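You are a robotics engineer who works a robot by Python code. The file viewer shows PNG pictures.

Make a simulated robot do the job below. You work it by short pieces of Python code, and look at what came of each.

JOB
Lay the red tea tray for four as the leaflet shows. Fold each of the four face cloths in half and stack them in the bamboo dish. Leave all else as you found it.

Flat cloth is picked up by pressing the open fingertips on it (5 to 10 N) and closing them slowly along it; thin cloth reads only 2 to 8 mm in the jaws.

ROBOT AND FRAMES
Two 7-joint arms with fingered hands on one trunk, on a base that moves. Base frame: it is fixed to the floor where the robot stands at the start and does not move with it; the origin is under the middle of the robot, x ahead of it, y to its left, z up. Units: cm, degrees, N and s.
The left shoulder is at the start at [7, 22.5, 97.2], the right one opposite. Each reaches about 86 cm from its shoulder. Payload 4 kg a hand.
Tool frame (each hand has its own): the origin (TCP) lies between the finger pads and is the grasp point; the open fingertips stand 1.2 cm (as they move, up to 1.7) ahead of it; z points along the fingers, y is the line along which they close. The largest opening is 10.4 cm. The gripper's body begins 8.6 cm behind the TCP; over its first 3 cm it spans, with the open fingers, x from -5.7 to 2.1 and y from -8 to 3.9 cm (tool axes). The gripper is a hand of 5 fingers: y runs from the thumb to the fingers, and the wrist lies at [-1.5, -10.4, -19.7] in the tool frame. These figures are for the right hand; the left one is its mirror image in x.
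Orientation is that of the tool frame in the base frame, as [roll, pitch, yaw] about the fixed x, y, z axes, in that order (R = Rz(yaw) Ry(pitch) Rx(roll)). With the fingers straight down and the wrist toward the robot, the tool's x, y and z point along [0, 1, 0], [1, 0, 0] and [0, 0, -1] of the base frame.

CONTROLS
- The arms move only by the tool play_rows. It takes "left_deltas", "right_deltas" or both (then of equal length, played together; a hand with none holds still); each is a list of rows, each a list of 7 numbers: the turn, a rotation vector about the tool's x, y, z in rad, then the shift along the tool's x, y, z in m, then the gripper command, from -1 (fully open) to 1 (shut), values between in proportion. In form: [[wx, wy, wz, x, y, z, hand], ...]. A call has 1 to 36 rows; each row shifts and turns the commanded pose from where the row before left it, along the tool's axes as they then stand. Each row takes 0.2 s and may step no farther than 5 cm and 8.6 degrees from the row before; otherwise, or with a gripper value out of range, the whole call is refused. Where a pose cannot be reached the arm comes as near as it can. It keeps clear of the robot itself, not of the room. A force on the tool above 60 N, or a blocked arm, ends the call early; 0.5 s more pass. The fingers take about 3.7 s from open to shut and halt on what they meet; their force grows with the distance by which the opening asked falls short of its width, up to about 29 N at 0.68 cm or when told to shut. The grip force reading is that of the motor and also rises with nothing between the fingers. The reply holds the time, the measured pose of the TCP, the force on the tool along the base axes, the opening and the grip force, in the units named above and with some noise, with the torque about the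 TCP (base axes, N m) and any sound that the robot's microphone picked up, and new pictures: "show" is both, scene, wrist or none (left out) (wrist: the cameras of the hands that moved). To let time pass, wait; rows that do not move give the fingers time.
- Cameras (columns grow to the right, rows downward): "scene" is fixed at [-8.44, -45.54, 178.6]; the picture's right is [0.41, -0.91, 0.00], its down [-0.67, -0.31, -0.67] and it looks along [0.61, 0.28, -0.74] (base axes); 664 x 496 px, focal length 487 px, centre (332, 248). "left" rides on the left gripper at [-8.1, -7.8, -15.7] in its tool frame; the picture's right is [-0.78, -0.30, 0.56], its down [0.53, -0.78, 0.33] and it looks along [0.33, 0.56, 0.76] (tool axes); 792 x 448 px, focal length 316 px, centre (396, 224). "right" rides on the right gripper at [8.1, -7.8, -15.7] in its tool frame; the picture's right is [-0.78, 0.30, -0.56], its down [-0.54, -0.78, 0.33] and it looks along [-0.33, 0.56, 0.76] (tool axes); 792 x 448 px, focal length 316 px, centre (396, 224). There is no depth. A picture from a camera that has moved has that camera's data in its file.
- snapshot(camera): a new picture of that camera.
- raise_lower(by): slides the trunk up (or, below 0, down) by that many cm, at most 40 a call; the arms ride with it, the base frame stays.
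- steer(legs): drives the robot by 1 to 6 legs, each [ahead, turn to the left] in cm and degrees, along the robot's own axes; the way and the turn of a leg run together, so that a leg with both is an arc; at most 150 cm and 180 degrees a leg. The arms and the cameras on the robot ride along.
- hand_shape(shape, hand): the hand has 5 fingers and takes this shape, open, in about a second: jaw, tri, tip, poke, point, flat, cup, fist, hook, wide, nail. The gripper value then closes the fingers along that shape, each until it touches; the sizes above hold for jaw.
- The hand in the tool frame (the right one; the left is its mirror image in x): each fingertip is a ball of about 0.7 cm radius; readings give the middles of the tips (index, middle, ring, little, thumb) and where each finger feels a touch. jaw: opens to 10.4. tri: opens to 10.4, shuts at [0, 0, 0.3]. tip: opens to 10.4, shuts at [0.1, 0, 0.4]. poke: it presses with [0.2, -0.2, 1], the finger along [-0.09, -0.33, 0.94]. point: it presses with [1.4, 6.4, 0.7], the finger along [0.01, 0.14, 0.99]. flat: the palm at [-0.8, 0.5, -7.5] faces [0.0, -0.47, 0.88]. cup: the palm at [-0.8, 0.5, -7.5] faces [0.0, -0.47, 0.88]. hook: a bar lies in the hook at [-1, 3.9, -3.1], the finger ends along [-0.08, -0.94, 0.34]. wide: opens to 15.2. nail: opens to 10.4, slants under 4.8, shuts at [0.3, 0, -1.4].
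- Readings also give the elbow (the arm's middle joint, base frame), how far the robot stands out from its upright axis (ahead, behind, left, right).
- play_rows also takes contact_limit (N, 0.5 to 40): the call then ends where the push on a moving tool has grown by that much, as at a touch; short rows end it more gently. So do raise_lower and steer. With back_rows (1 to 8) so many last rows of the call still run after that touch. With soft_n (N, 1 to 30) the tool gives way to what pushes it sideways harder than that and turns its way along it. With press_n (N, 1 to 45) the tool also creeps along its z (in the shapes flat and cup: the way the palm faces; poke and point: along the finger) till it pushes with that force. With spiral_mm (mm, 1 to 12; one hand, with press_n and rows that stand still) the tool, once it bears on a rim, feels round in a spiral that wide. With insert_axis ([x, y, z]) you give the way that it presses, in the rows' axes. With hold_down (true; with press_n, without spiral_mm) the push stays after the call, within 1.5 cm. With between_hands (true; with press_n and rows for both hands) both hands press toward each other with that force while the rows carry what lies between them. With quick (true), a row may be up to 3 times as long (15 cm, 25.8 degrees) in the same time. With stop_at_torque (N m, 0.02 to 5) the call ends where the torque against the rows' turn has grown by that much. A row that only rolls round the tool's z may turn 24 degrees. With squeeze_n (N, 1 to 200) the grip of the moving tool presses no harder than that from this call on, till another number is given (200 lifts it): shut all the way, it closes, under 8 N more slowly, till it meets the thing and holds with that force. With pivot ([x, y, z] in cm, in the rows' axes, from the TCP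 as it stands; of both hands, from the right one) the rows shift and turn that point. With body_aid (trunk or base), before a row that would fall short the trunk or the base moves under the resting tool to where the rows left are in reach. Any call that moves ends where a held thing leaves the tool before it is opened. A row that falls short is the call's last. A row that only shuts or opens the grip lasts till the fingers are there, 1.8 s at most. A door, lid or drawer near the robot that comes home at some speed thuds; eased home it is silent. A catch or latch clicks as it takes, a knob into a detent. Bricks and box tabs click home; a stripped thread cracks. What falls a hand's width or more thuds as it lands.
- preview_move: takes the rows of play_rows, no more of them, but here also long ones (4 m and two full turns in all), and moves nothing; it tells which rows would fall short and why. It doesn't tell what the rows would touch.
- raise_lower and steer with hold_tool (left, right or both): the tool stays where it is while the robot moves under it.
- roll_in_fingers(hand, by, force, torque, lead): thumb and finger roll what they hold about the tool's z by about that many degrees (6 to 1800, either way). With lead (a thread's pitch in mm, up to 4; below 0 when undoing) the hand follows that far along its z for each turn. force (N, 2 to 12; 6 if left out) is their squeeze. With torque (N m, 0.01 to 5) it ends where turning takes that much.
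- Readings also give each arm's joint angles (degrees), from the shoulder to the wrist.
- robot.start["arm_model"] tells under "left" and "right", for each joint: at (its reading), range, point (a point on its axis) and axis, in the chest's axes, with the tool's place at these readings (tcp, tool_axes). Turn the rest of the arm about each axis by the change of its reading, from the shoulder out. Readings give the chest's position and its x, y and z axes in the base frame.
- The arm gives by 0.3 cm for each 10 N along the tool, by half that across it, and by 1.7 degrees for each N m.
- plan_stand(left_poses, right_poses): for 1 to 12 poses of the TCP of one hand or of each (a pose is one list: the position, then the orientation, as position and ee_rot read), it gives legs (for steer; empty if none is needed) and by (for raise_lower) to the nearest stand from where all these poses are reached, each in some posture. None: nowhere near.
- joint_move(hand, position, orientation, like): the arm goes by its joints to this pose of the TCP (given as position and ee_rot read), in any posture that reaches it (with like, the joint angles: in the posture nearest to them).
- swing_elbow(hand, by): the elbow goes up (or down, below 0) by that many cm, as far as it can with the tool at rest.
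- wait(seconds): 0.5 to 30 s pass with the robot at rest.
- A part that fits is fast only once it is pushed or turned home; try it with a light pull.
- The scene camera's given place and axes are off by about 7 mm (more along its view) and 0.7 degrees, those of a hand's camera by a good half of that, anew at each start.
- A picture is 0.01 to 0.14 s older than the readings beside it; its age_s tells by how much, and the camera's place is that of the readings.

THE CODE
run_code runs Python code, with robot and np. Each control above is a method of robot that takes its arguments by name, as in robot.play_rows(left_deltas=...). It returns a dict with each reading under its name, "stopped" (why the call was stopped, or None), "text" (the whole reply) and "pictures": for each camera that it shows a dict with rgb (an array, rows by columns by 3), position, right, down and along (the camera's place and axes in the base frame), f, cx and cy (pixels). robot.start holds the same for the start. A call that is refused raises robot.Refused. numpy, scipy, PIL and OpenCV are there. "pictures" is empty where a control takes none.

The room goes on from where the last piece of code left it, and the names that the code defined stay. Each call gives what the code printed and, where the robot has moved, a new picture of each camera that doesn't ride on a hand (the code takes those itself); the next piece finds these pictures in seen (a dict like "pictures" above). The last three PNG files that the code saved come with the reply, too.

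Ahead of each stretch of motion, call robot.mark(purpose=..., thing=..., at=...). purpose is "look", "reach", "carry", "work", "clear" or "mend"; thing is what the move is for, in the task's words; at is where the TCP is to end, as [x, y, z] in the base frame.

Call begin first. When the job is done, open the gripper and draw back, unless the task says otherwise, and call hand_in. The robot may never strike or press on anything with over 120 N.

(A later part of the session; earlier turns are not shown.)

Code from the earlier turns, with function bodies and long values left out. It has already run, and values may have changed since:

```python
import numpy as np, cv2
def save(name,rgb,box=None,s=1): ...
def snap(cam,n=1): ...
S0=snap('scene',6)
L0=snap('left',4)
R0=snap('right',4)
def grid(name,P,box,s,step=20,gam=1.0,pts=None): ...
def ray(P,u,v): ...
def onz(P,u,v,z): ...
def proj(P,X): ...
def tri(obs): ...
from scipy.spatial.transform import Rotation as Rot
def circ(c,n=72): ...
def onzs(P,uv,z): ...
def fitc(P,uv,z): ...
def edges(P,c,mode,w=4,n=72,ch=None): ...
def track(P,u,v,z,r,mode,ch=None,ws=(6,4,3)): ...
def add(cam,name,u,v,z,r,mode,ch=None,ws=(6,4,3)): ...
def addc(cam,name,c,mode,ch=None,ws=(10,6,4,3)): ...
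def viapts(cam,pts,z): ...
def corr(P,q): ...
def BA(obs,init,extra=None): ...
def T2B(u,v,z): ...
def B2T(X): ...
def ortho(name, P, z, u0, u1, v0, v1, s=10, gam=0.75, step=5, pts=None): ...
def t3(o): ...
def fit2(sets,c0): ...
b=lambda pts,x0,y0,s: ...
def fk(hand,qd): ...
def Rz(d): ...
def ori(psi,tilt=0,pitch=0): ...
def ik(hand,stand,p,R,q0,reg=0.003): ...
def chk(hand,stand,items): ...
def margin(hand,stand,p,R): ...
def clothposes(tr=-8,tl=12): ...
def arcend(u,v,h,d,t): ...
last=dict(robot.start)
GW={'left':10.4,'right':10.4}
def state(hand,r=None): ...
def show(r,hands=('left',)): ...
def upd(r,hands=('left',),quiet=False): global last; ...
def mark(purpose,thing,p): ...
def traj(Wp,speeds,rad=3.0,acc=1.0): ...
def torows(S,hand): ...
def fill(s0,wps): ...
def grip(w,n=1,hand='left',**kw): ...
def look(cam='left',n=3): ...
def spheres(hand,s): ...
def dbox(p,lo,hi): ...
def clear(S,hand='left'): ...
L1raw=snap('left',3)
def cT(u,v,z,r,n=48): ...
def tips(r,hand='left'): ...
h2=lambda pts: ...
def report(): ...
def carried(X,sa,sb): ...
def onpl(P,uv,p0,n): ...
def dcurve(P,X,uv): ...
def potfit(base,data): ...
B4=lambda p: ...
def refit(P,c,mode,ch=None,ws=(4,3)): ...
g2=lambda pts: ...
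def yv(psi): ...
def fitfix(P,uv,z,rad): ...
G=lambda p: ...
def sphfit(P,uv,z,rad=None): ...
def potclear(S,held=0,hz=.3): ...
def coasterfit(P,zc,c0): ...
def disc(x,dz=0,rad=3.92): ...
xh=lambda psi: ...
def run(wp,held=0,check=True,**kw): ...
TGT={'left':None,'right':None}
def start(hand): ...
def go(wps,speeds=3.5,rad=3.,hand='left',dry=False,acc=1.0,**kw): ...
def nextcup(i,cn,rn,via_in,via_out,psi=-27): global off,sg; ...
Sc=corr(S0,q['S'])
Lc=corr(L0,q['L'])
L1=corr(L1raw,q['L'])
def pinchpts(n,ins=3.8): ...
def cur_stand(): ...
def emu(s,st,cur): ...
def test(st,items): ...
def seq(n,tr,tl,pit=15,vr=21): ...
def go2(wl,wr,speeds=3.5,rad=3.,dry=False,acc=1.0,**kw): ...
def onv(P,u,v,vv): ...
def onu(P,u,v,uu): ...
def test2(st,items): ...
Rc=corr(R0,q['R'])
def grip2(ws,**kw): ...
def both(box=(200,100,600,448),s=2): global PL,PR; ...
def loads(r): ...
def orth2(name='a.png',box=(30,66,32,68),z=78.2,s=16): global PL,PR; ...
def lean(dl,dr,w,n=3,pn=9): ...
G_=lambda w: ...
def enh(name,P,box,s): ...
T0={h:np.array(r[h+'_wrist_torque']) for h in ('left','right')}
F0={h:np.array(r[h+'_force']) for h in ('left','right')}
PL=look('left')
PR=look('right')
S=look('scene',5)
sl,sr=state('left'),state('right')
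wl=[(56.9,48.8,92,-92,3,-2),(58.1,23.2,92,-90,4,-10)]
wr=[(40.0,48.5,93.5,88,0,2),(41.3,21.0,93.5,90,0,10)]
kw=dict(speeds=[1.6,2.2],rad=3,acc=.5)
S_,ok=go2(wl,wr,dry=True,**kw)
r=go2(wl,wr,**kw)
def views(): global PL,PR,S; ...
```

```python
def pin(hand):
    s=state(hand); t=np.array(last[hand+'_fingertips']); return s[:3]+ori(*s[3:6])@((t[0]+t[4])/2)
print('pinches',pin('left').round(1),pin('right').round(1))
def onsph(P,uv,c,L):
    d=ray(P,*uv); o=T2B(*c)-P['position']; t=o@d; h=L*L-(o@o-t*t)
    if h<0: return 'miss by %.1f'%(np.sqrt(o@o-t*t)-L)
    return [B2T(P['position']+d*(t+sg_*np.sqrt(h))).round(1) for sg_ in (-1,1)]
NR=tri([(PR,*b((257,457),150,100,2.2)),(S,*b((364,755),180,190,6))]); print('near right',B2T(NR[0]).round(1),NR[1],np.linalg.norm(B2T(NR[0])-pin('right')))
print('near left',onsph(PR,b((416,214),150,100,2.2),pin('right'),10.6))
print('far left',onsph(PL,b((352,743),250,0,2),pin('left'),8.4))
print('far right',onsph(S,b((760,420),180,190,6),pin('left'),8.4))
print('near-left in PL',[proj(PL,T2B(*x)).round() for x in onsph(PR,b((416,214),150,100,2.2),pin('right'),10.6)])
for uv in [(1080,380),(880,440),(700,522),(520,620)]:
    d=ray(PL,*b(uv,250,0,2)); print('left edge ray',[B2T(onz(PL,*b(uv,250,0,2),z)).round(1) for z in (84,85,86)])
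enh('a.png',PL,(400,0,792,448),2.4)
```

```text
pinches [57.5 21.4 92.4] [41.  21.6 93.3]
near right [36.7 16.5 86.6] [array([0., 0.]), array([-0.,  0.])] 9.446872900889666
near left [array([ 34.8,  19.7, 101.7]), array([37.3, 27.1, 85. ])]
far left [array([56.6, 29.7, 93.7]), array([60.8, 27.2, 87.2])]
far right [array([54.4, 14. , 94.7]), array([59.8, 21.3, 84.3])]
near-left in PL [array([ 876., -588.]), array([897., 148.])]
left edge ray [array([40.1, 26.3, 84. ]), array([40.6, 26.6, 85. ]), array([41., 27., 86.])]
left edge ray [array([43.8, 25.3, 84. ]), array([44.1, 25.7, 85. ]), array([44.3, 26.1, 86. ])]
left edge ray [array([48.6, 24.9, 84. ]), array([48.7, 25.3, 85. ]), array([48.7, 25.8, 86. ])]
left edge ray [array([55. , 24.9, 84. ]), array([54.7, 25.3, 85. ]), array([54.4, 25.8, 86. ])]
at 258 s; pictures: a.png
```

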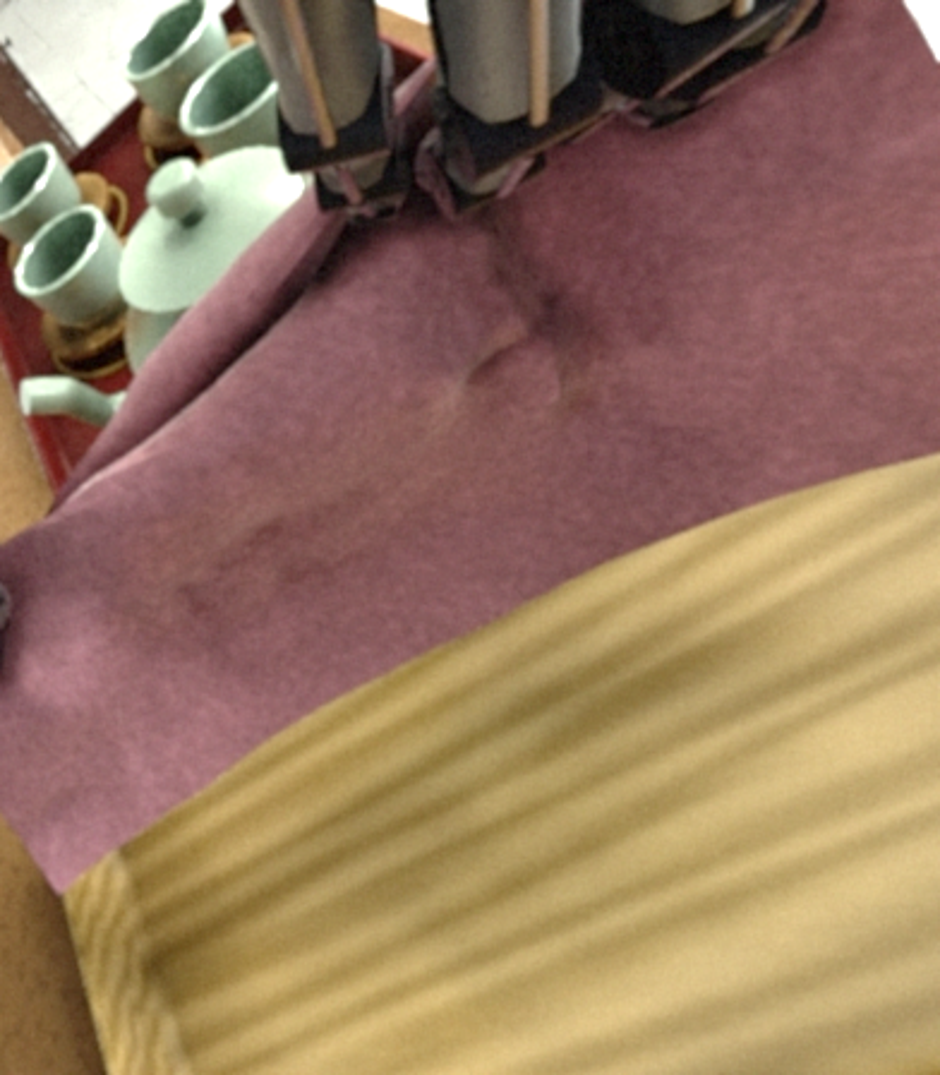

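```python
print(state('left'),state('right'))
views()
```

```text
[ 57.99511615  23.1289019   92.         -90.31159531   3.9        -10.2          0.        ] [41.31094767 20.99298936 93.47       90.28840469  0.3         9.9         0.        ]
at 258 s; pictures: a.png, b.png, c.png
```

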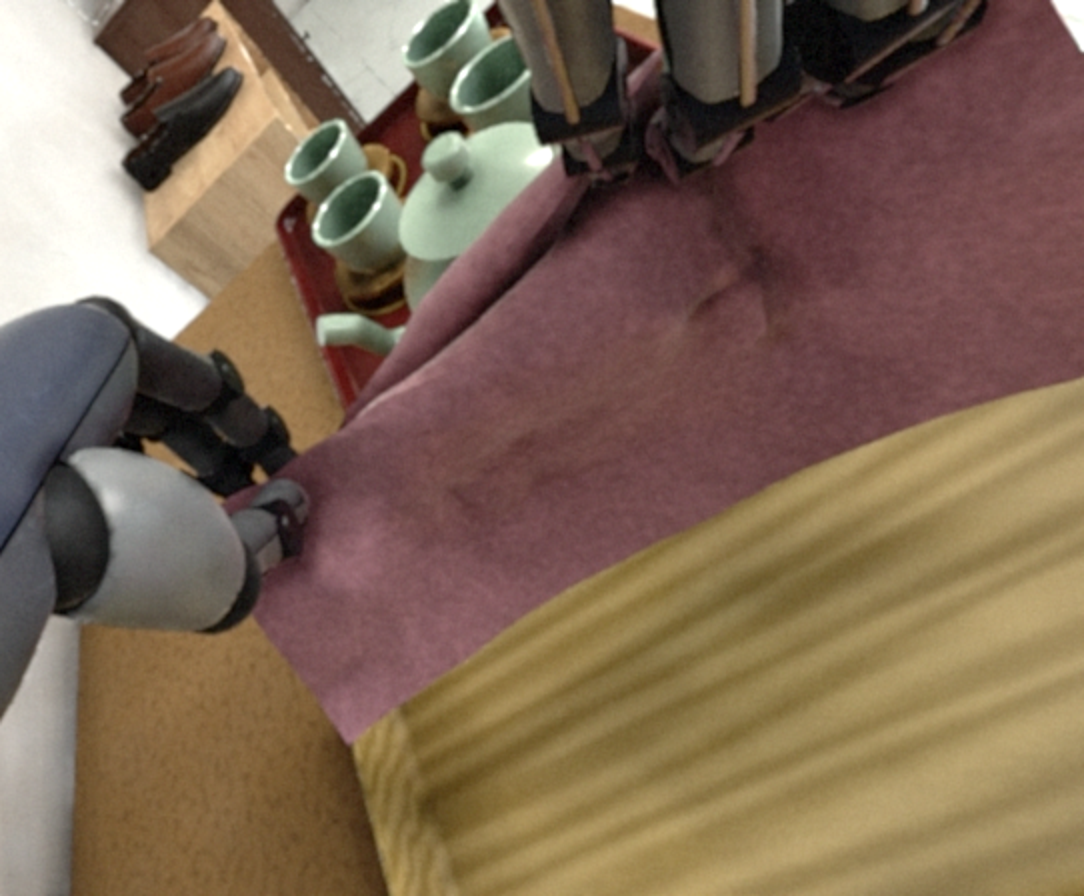

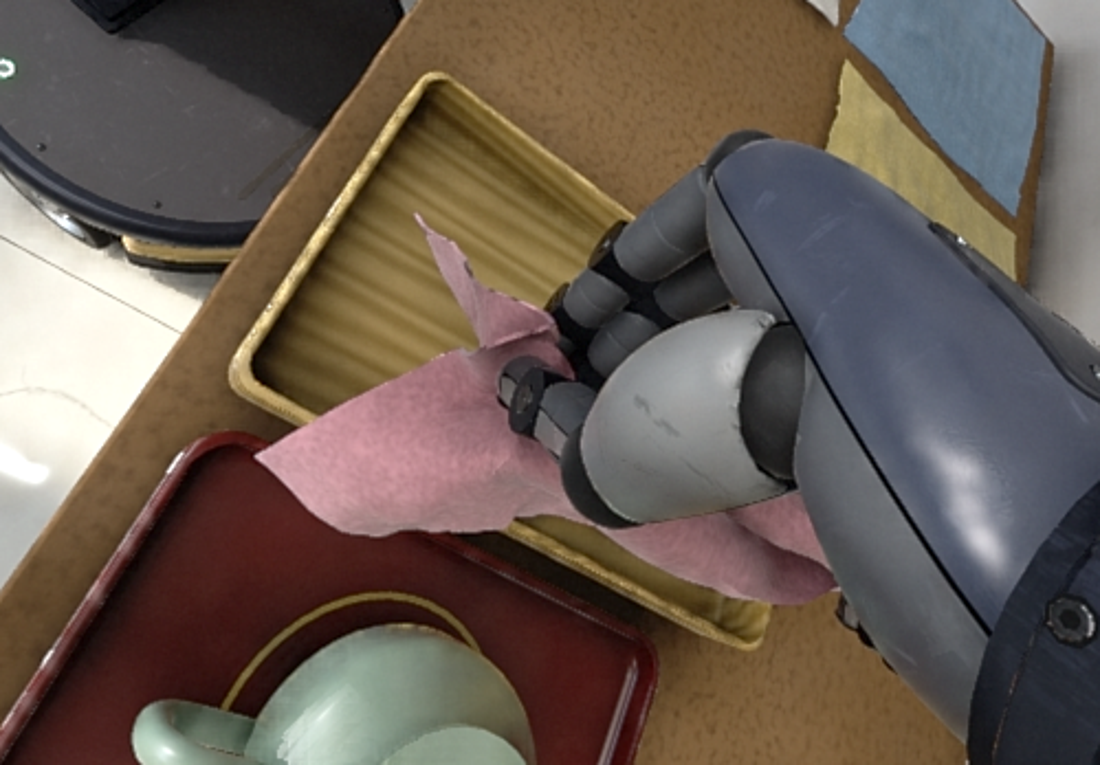

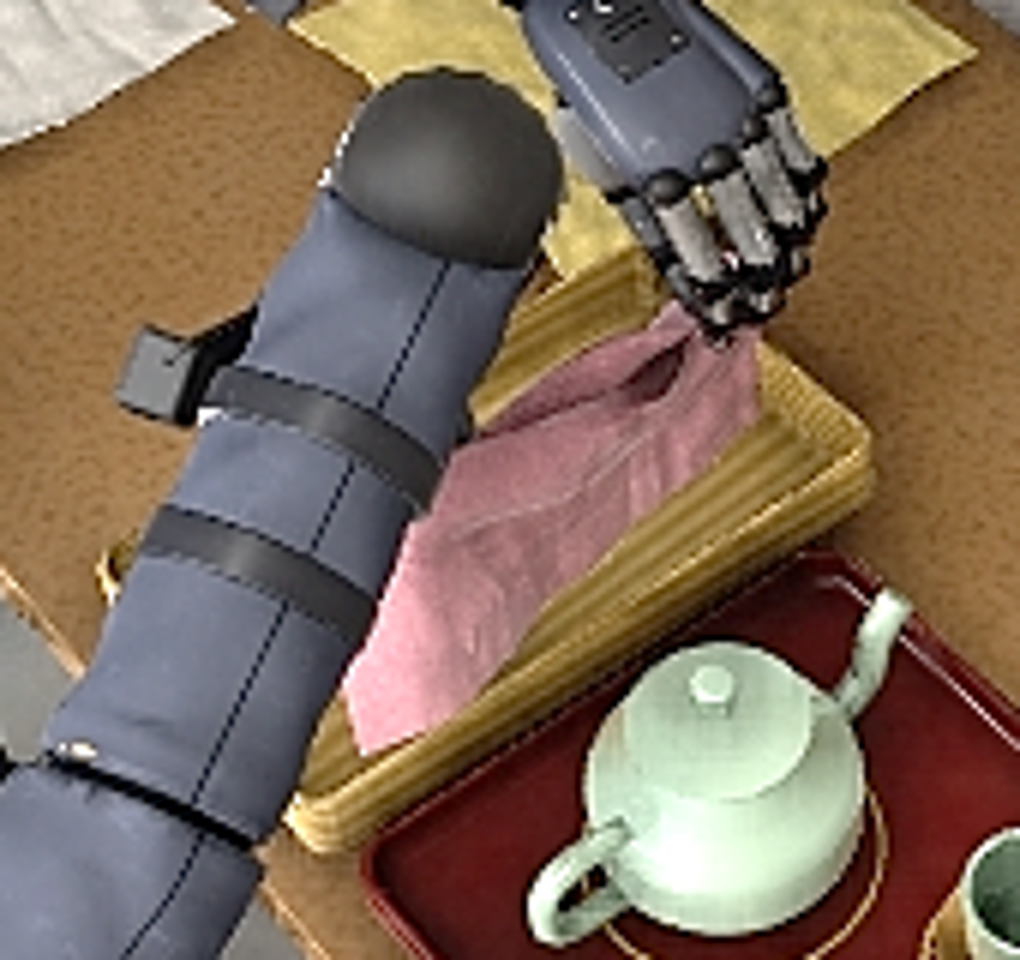

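```python
GW['left']=GW['right']=0
print(start('left'),start('right'))
for pl,pr in ((0,0),(6,-6),(12,-12)):
    wl=[(58.3,41.5,91.3,-90,4,-3,0),(58.3,43.6,85.6,-90,4,0,0),(58.3,35,85.3,-90,4,pl/2,0),(58.3,28.0,80.9,-90,4,pl,0)]
    wr=[(41.3,39.5,92.8,90,0,3,0),(41.3,41.5,87.2,90,0,0,0),(41.3,32.6,86.9,90,0,pr/2,0),(41.3,24.3,81.0,90,0,pr,0)]
    Sx,ok=go2(wl,wr,[3.5,2.5,2,1.5],2.5,dry=True)
    print(pl,pr,ok)
```

```text
[ 58.06329065  23.17511567  92.         -90.10905836   3.965      -10.07         0.        ] [41.30383169 20.99754628 93.4895     90.10094164  0.105       9.965       0.        ]
22 every row is in reach
shelf clearance 6.0 at row 0 wall 26.6
shelf clearance 19.6 at row 0 wall 43.2
0 0 True
22 every row is in reach
shelf clearance 6.0 at row 0 wall 26.5
shelf clearance 19.6 at row 0 wall 43.2
6 -6 True
22 every row is in reach
shelf clearance 6.0 at row 0 wall 26.5
shelf clearance 19.6 at row 0 wall 43.2
12 -12 True
at 258 s; pictures: scene
```

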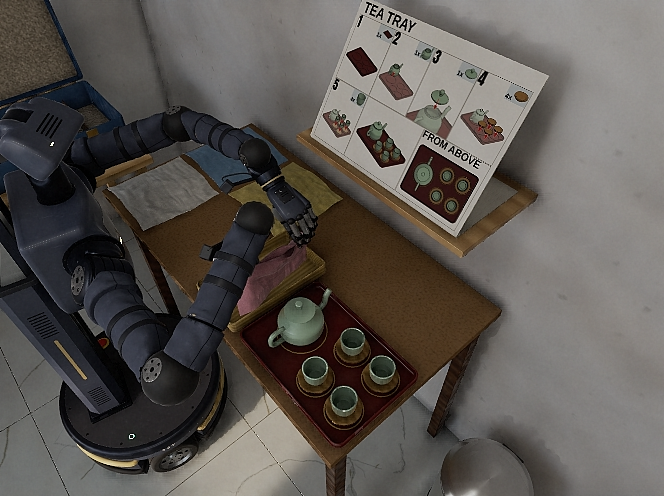

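```python
print([k for k in last.keys()])
print(B2T(last['right_elbow']) if 'right_elbow' in last else None, B2T(last['left_elbow']) if 'left_elbow' in last else None)
```

```text
['stopped', 'text', 'time', 'left_position', 'left_ee_rot', 'left_force', 'left_wrist_torque', 'left_width', 'left_grasp_force', 'left_shape', 'left_fingertips', 'left_joint angles', 'left_elbow', 'right_position', 'right_ee_rot', 'right_force', 'right_wrist_torque', 'right_width', 'right_grasp_force', 'right_shape', 'right_fingertips', 'right_joint angles', 'right_elbow', "left joints allow a turn about the tool's z of", "right joints allow a turn about the tool's z of", 'trunk travel left (down, up)', 'robot x, y, heading', 'stands out', 'chest position', 'chest axes', 'stops so far', 'pictures']
[ 16.30444451   3.06187675 103.2       ] [ 54.45260016  67.25633306 104.4       ]
at 258 s; pictures: none, as the robot has not moved
```

```python
st=cur_stand(); print(st)
q=np.array(last['right_joint angles'])
for s in [(41.3,21,93.5,90,0,10),(41.3,41.5,87.2,90,0,0),(41.3,24.3,81,90,0,0),(41.3,24.3,81,90,0,-6),(41.3,22,81,90,0,-6)]:
    q,e,el,wr_=ik('right',st,s[:3],ori(*s[3:]),q)
    ts=np.linspace(0,1,30)[:,None]; P=el+(wr_-el)*ts
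    d=np.linalg.norm(P-[47.5,8.4,88],axis=1).min()
    print(s,q.round(),round(e,2),el.round(1),wr_.round(1),round(d,1))
```

```text
[ 13.72183417  59.05466846 -10.4477372   97.57      ]
(41.3, 21, 93.5, 90, 0, 10) [-40. 100.  67. 114. 134. -97. -58.] 0.0 [ 16.2   3.1 103.1] [ 42.8  14.1 114.7] 26.6
(41.3, 41.5, 87.2, 90, 0, 0) [-51. 119.  68. 135. 134. -56. -39.] 0.0 [ 25.1   5.5 108. ] [ 42.8  31.  106.9] 25.7
(41.3, 24.3, 81, 90, 0, 0) [-56.  93.  61. 123. 128. -78. -68.] 0.0 [13.9  2.7 98.7] [ 42.8  13.9 100.7] 14.6
(41.3, 24.3, 81, 90, 0, -6) [-57.  91.  61. 120. 133. -78. -73.] 0.0 [13.1  2.8 98.1] [42.8 11.8 99.5] 12.9
(41.3, 22, 81, 90, 0, -6) [-57.  90.  61. 117. 133. -81. -76.] 0.0 [12.5  2.9 97.7] [42.8  9.5 99.5] 12.5
at 258 s; pictures: none, as the robot has not moved
```

```python
wl=[(58.3,41.5,91.3,-90,4,-3,0),(58.3,43.6,85.6,-90,4,0,0),(58.3,35,85.3,-90,4,2,0),(58.3,32.0,83.6,-90,4,4,0)]
wr=[(41.3,39.5,92.8,90,0,3,0),(41.3,41.5,87.2,90,0,0,0),(41.3,32.6,86.9,90,0,-2,0),(41.3,29.0,84.5,90,0,-4,0)]
mark('work','pink face cloth',(41.3,29,84.5))
r=go2(wl,wr,[3.5,2.5,2,1.5],2.5)
views()
```

```text
t 262.5 stopped: None
left [ 58.25  31.97  83.64 -90.11   4.1    3.9 ] w 1.56 gf 29.2 F [ 0.3  0.3 -2.4] el [ 56.  72. 104.] q [100.5, 0.0, -91.6, 79.5, 96.7, -57.3, -0.4]
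right [41.34 28.98 84.41 89.89  0.1  -3.7 ] w 0.14 gf 28.9 F [-0.5  0.6  0.1] el [ 16.   3. 100.] q [-49.9, 97.0, 59.5, 126.1, 134.4, -73.9, -61.8]
   left joints allow a turn about the tool's z of : [60.0, -80.0]
   right joints allow a turn about the tool's z of : [50.0, -150.0]
   stops so far : 1
Traceback (most recent call last):
  File "code94", line 5, in <module>
    views()
    ~~~~~^^
  File "code88", line 10, in views
    PL=look('left'); PR=look('right'); S=look('scene',5)
  File "code14", line 74, in look
    return corr(snap(cam,n),q[{'left':'L','right':'R','scene':'S'}[cam]])
                            ~^^^^^^^^^^^^^^^^^^^^^^^^^^^^^^^^^^^^^^^^^^^
IndexError: only integers, slices (`:`), ellipsis (`...`), numpy.newaxis (`None`) and integer or boolean arrays are valid indices
at 263 s; pictures: scene
```

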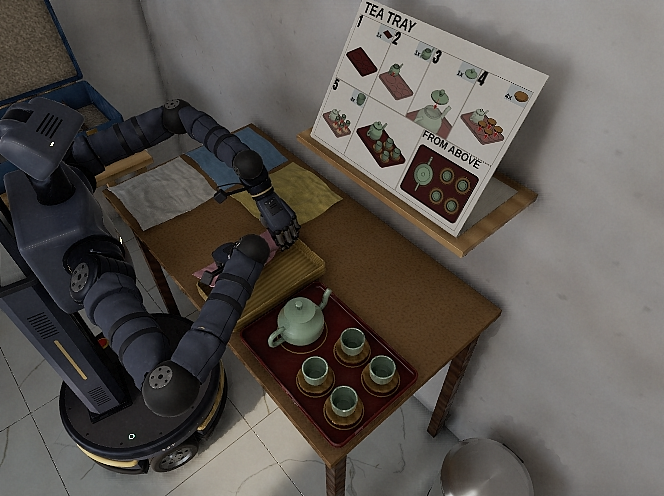

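```python
def invcorr(raw,c):
    M=np.stack([raw['right'],raw['down'],raw['along']],1); U,_,Vt=np.linalg.svd(M); M=U@Vt
    M2=np.stack([c['right'],c['down'],c['along']],1)
    return np.r_[M.T@(np.array(c['position'])-raw['position']),np.degrees(Rot.from_matrix(M.T@M2).as_rotvec())]
QCAL={'S':invcorr(S0,Sc),'L':invcorr(L0,Lc),'R':invcorr(R0,Rc)}
for k in QCAL: print(k,QCAL[k].round(2))
print(invcorr(S0,S).round(2),invcorr(L1raw,L1).round(2))
q=QCAL
def look(cam='left',n=3):
    return corr(snap(cam,n),QCAL[{'left':'L','right':'R','scene':'S'}[cam]])
views()
```

```text
S [-0.12  0.06 -0.14  0.15 -0.    0.19]
L [ 0.05  0.68  0.08 -0.01  0.37  0.09]
R [ 0.15  0.27 -0.15 -0.08 -0.19  0.25]
[-0.12  0.06 -0.14  0.15 -0.    0.19] [ 0.05  0.68  0.08 -0.01  0.37  0.09]
at 263 s; pictures: a.png, b.png, c.png
```

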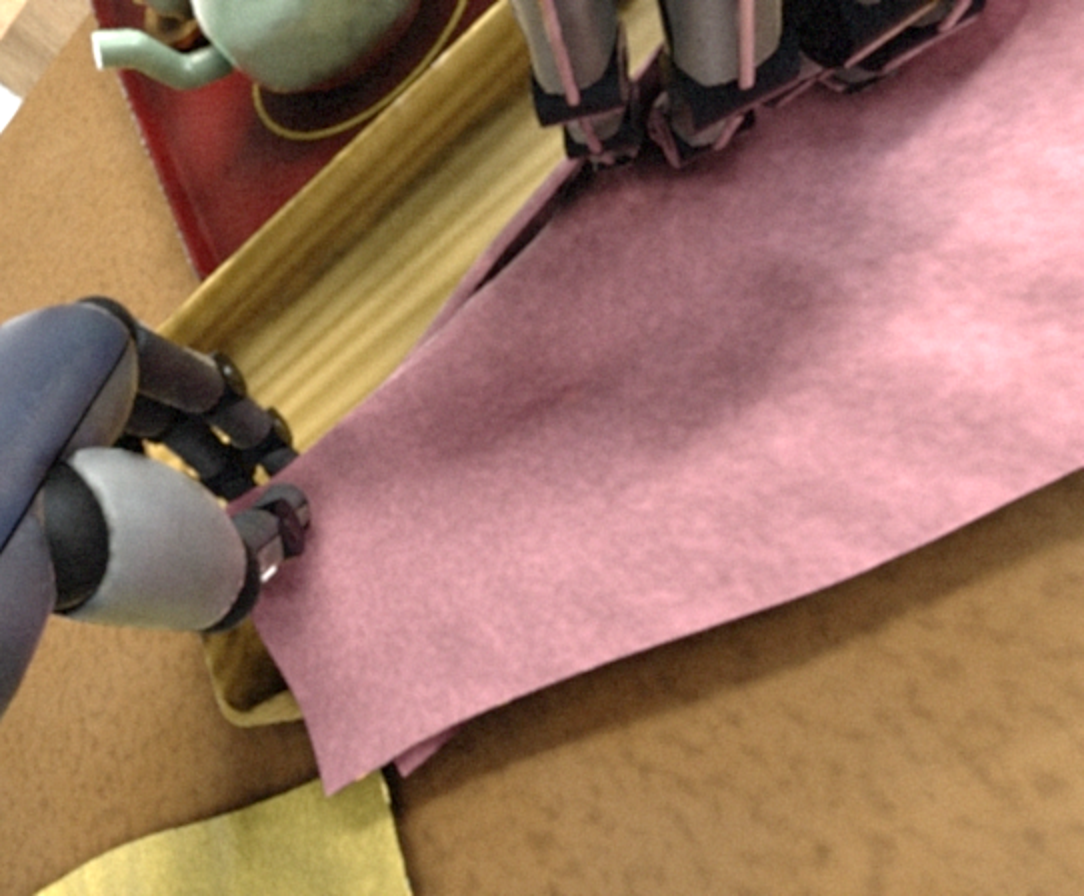

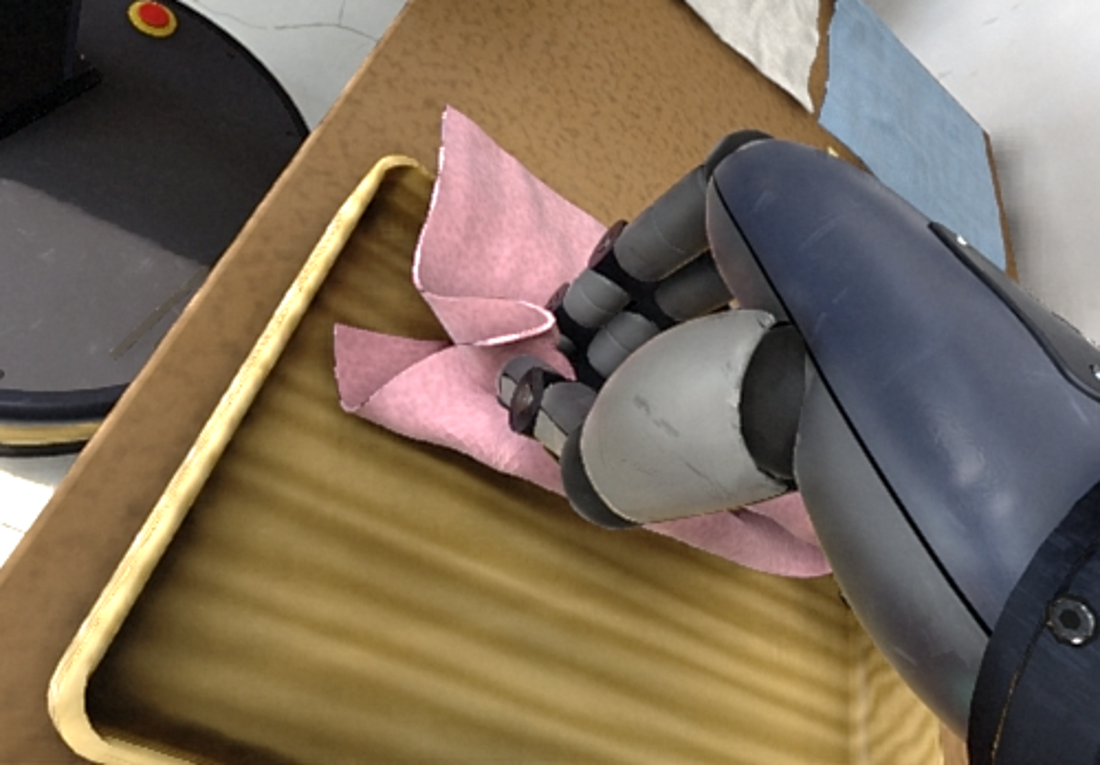

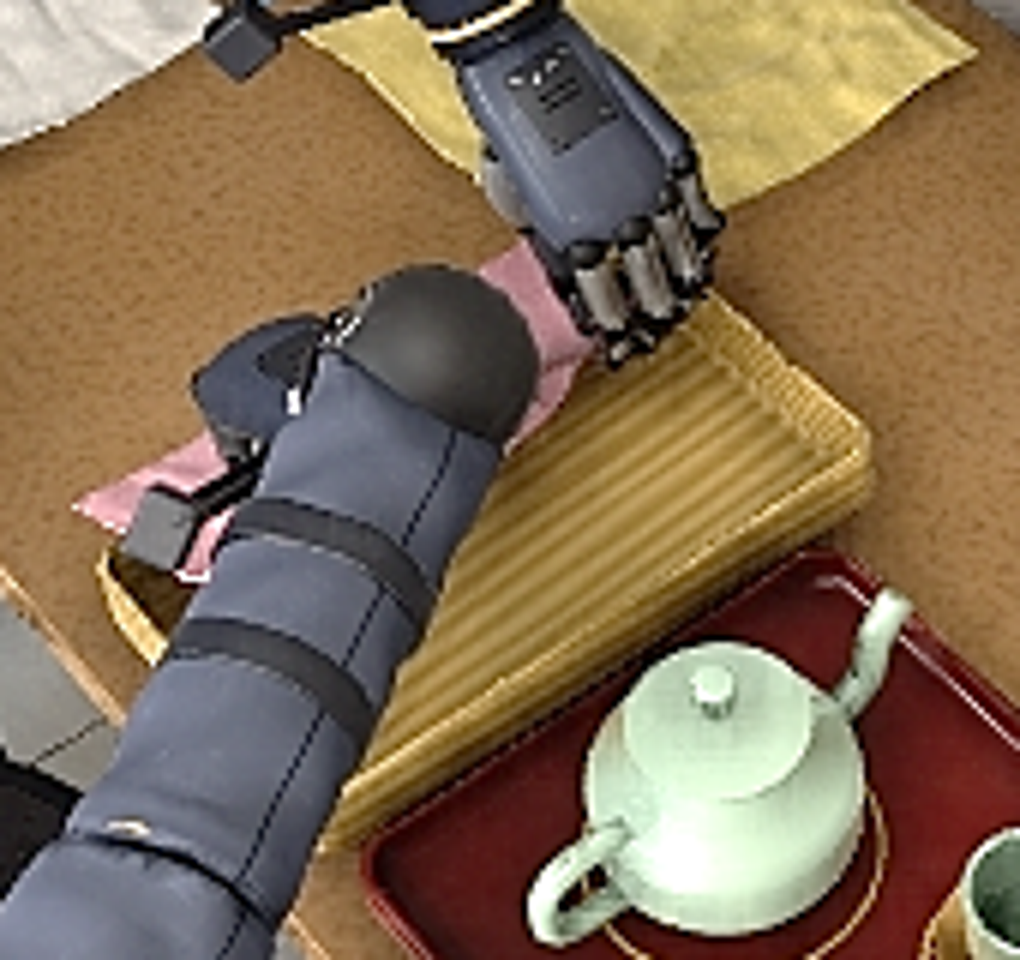

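```python
print('NL',t3([(PR,150+447/2.2,100+105/2.2),(S,180+75/6,190+510/6)]) if True else 0)
for z in (80,81,82,83): print(z,'FL',B2T(onz(PL,250+328/2,797/2,z)).round(1),'FR',B2T(onz(PL,250+405/2,777/2,z)).round(1),'mid',B2T(onz(PL,250+750/2,610/2,z)).round(1),B2T(onz(PL,250+1080/2,468/2,z)).round(1))
for z in (78.8,80,81): print(z,'NR',B2T(onz(PR,150+335/2.2,100+325/2.2,z)).round(1),B2T(onz(PR,150+350/2.2,100+410/2.2,z)).round(1))
print(pin('left'),pin('right'))
```

```text
NL (array([35.6, 37.2, 83. ]), [array([-2.6,  0.3]), array([ 0.2, -0.7])])
80 FL [62.5 38.3 80. ] FR [59.6 38.6 80. ] mid [49.3 38.3 80. ] [42.9 38.5 80. ]
81 FL [61.8 38.3 81. ] FR [59.1 38.7 81. ] mid [49.3 38.4 81. ] [43.3 38.5 81. ]
82 FL [61.1 38.4 82. ] FR [58.5 38.7 82. ] mid [49.3 38.4 82. ] [43.6 38.5 82. ]
83 FL [60.4 38.4 83. ] FR [58.  38.7 83. ] mid [49.3 38.5 83. ] [43.9 38.6 83. ]
78.8 NR [36.7 30.4 78.8] [38.3 28.2 78.8]
80 NR [36.5 29.8 80. ] [38.1 27.7 80. ]
81 NR [36.3 29.3 81. ] [37.8 27.3 81. ]
[57.82388388 30.34861007 83.53915855] [41.04654015 29.57994998 84.3541097 ]
at 263 s; pictures: none, as the robot has not moved
```

```python
wl=[(58.3,28.3,83.1,-90,4,5,0),(58.3,26.0,81.0,-90,4,5,0)]
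wr=[(41.3,25.2,84.1,90,0,-3,0),(41.3,23.2,81.3,90,0,-1,0)]
Sx,ok=go2(wl,wr,[1.5,1.2],2.5,dry=True)
if ok:
    mark('work','pink face cloth',(41.3,23.2,81.3))
    r=go2(wl,wr,[1.5,1.2],2.5)
    views()
```

```text
7 every row is in reach
shelf clearance 9.3 at row 4 wall 26.5
shelf clearance 21.4 at row 0 wall 43.2
t 264.6 stopped: None
left [ 58.26  25.97  81.05 -90.21   4.3    5.  ] w 1.52 gf 28.7 F [ 0.3 -0.2 -1.6] el [ 54.  65. 102.] q [97.7, -12.2, -92.8, 63.6, 97.0, -57.2, -4.9]
right [41.36 23.18 81.24 89.89  0.1  -0.9 ] w 0.14 gf 28.7 F [-0.6  0.7  0.2] el [13.  3. 98.] q [-50.6, 92.1, 56.1, 120.5, 129.3, -80.1, -69.9]
   left joints allow a turn about the tool's z of : [30.0, -50.0]
   right joints allow a turn about the tool's z of : [70.0, -140.0]
   stops so far : 1
at 265 s; pictures: scene, a.png, b.png, c.png
```

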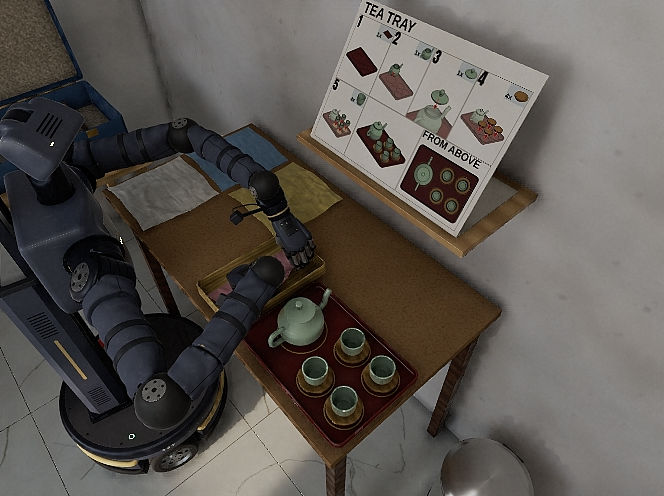

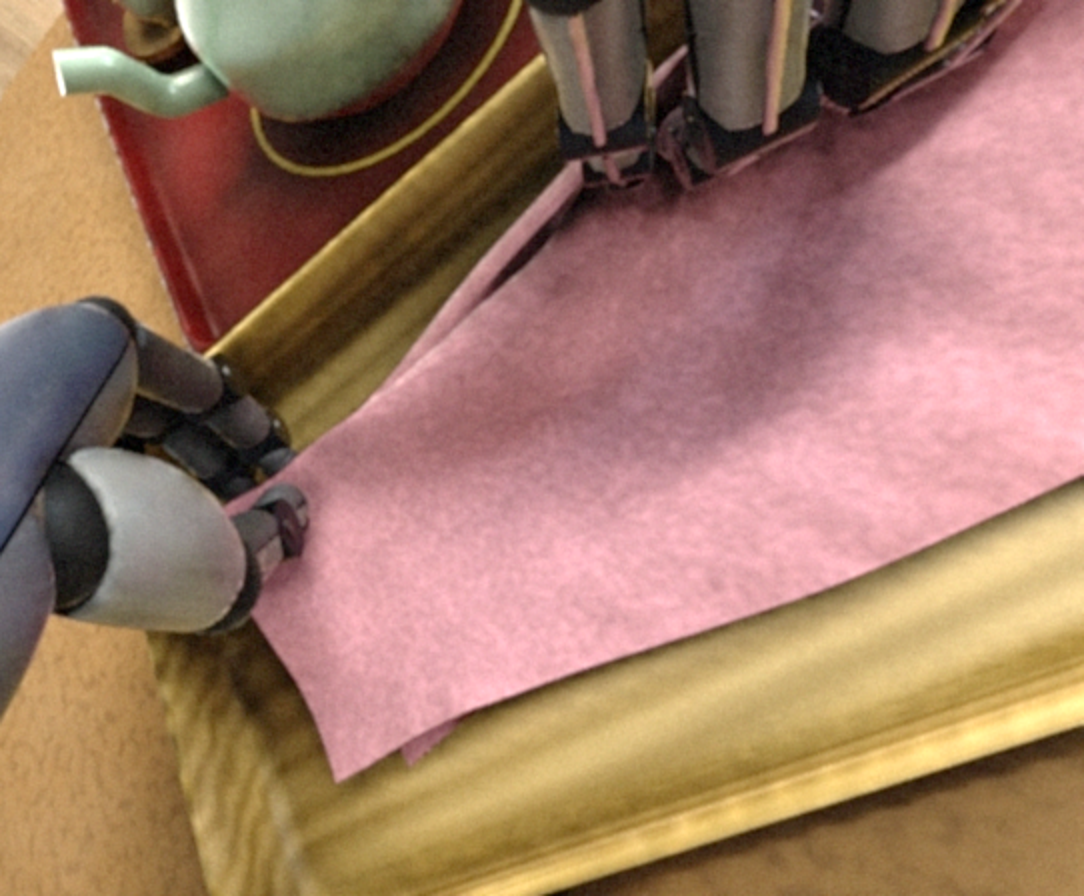

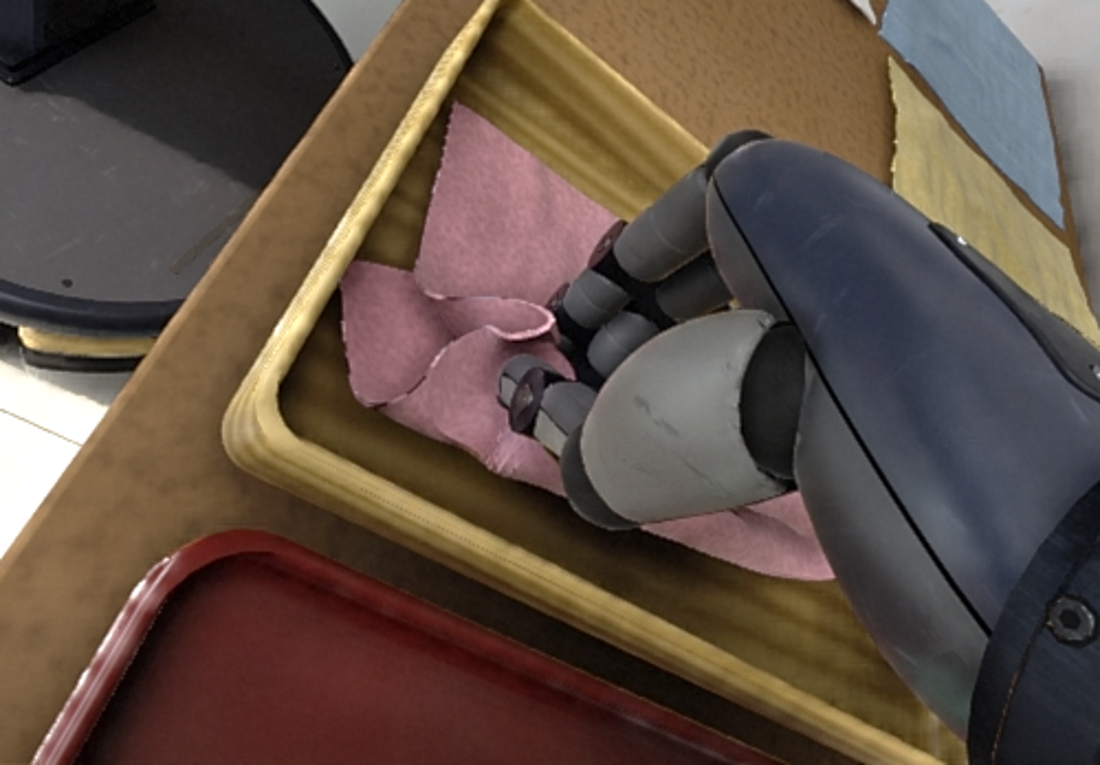

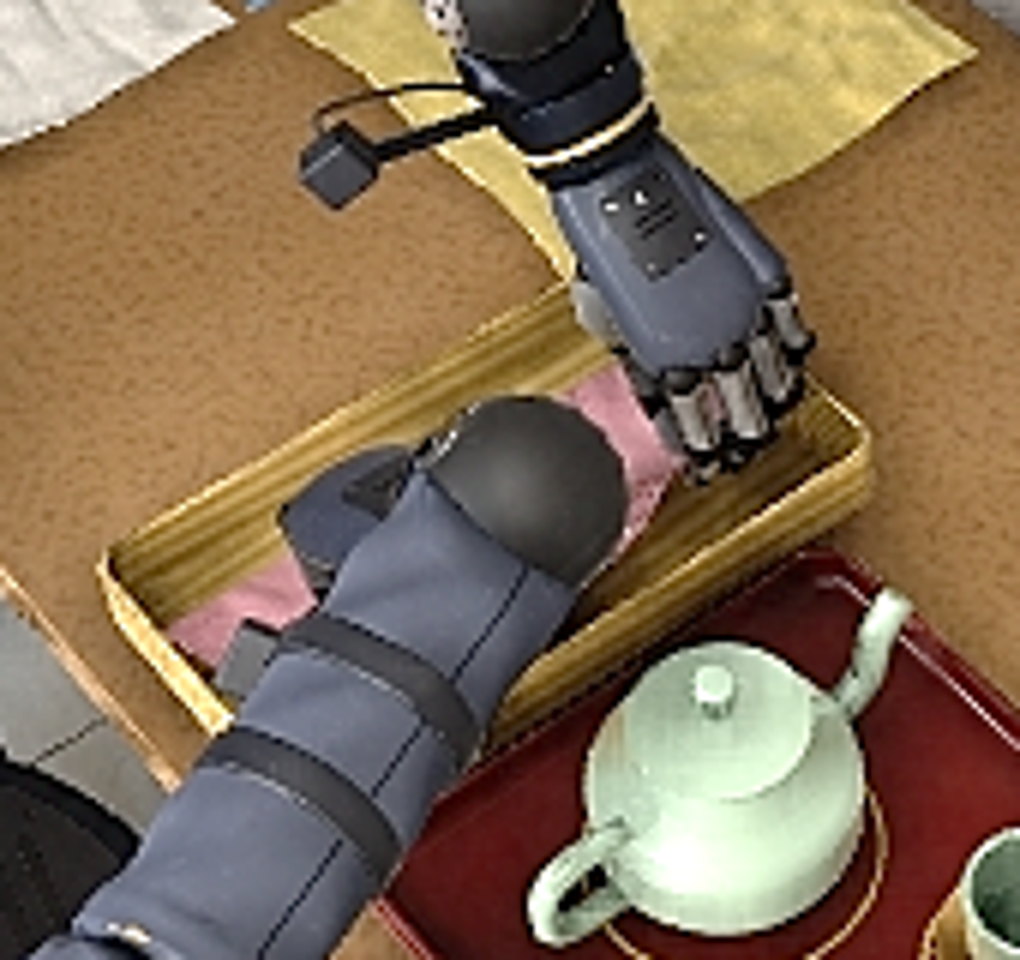

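```python
def pa(x,y,z): return B2T(onz(PL,250+x/2,y/2,z)).round(1)
def pb(x,y,z): return B2T(onz(PR,150+x/2.2,100+y/2.2,z)).round(1)
for z in (78.8,79.5): 
    print(z,'FL',pa(337,783,z),'FR',pa(412,767,z),'mid',pa(750,610,z),pa(1080,477,z))
    print('  NL',pb(455,102,z),'NR',pb(345,262,z),pb(362,403,z),pb(415,272,z),pb(495,470,z),pb(830,578,z))
orth2('a.png',(32,68,14,40),79.0,25)
```

```text
78.8 FL [61.2 32.2 78.8] FR [58.6 32.6 78.8] mid [49.3 32.5 78.8] [43.5 32.7 78.8]
  NL [36.1 32.6 78.8] NR [35.5 24.8 78.8] [37.8 21.4 78.8] [37.5 25.8 78.8] [42.2 21.5 78.8] [57.3 24.1 78.8]
79.5 FL [60.7 32.2 79.5] FR [58.3 32.6 79.5] mid [49.3 32.5 79.5] [43.7 32.7 79.5]
  NL [36.  31.9 79.5] NR [35.5 24.4 79.5] [37.6 21.1 79.5] [37.3 25.4 79.5] [41.9 21.3 79.5] [56.4 23.7 79.5]
at 265 s; pictures: a.png
```

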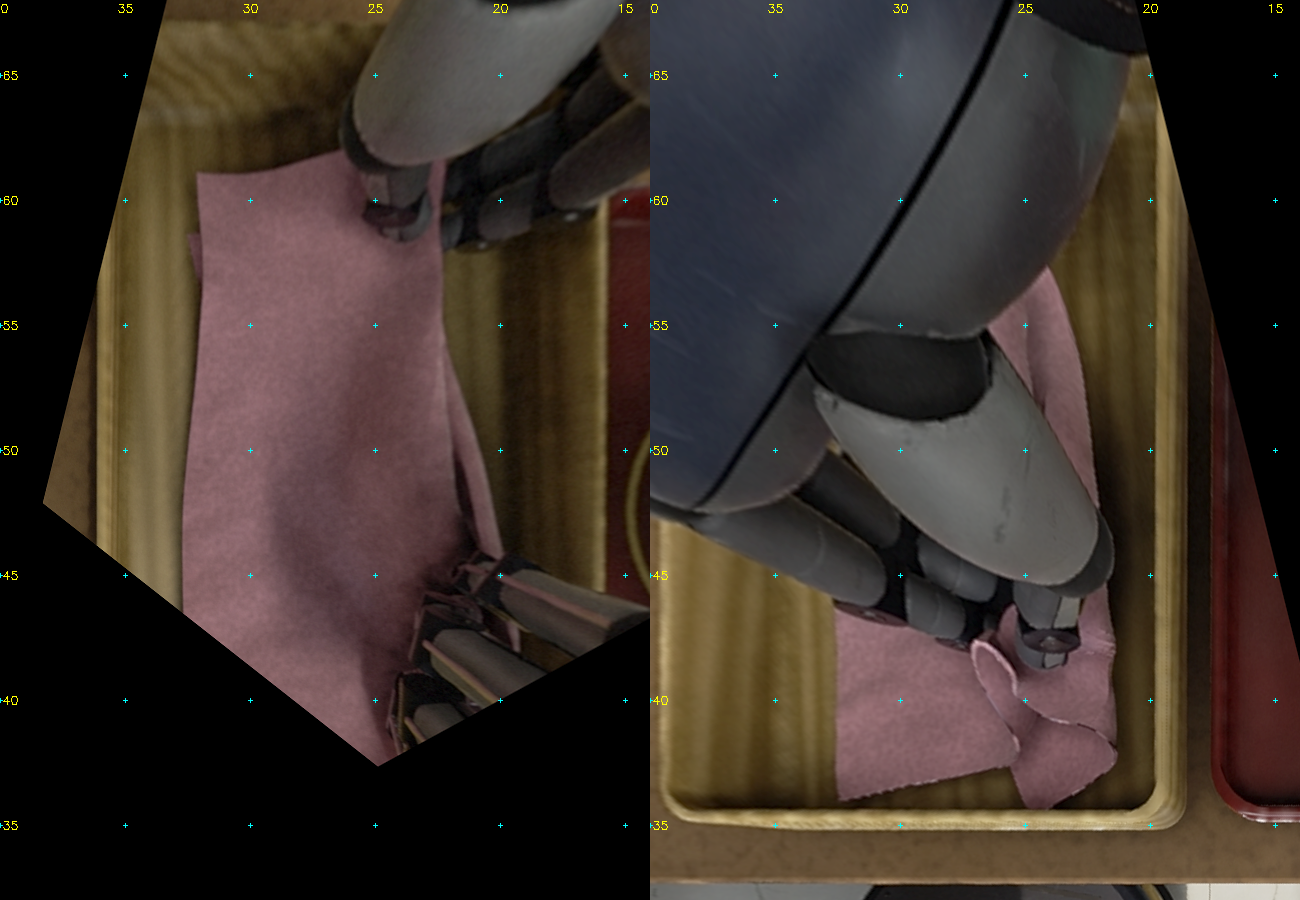

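```python
mark('clear','pink face cloth',(58.0,27,88))
r=grip(5.0,5,'left')
r=go([(58.3,25.3,84.0,-90,4,0,6.0),(58.0,27.0,88.0,-90,4,-4,6.0)],[1.2,2.0],2.0,hand='left')
views(); orth2('a.png',(32,68,14,40),79.0,25)
```

```text
t 266.6 stopped: None
left [ 58.27  25.95  81.03 -90.21   4.3    5.  ] w 5.04 gf 0.1 F [ 0.4 -0.1 -1.5] el [ 54.  65. 102.] q [97.7, -12.2, -92.8, 63.6, 97.0, -57.2, -4.9]
   left_mean force : [0.23, -0.27, -1.48]
   right_mean force : [-0.38, 0.85, 0.24]
   left joints allow a turn about the tool's z of : [30.0, -50.0]
   stops so far : 1
t 268.3 stopped: None
left [ 57.98  27.01  88.04 -90.01   3.9   -3.6 ] w 5.89 gf 0.0 F [-0.2  0.7 -2.5] el [ 55.  70. 104.] q [101.6, -4.7, -87.5, 72.5, 98.2, -54.2, -2.3]
   left joints allow a turn about the tool's z of : [40.0, -70.0]
   stops so far : 1
at 268 s; pictures: scene, b.png, c.png, a.png
```

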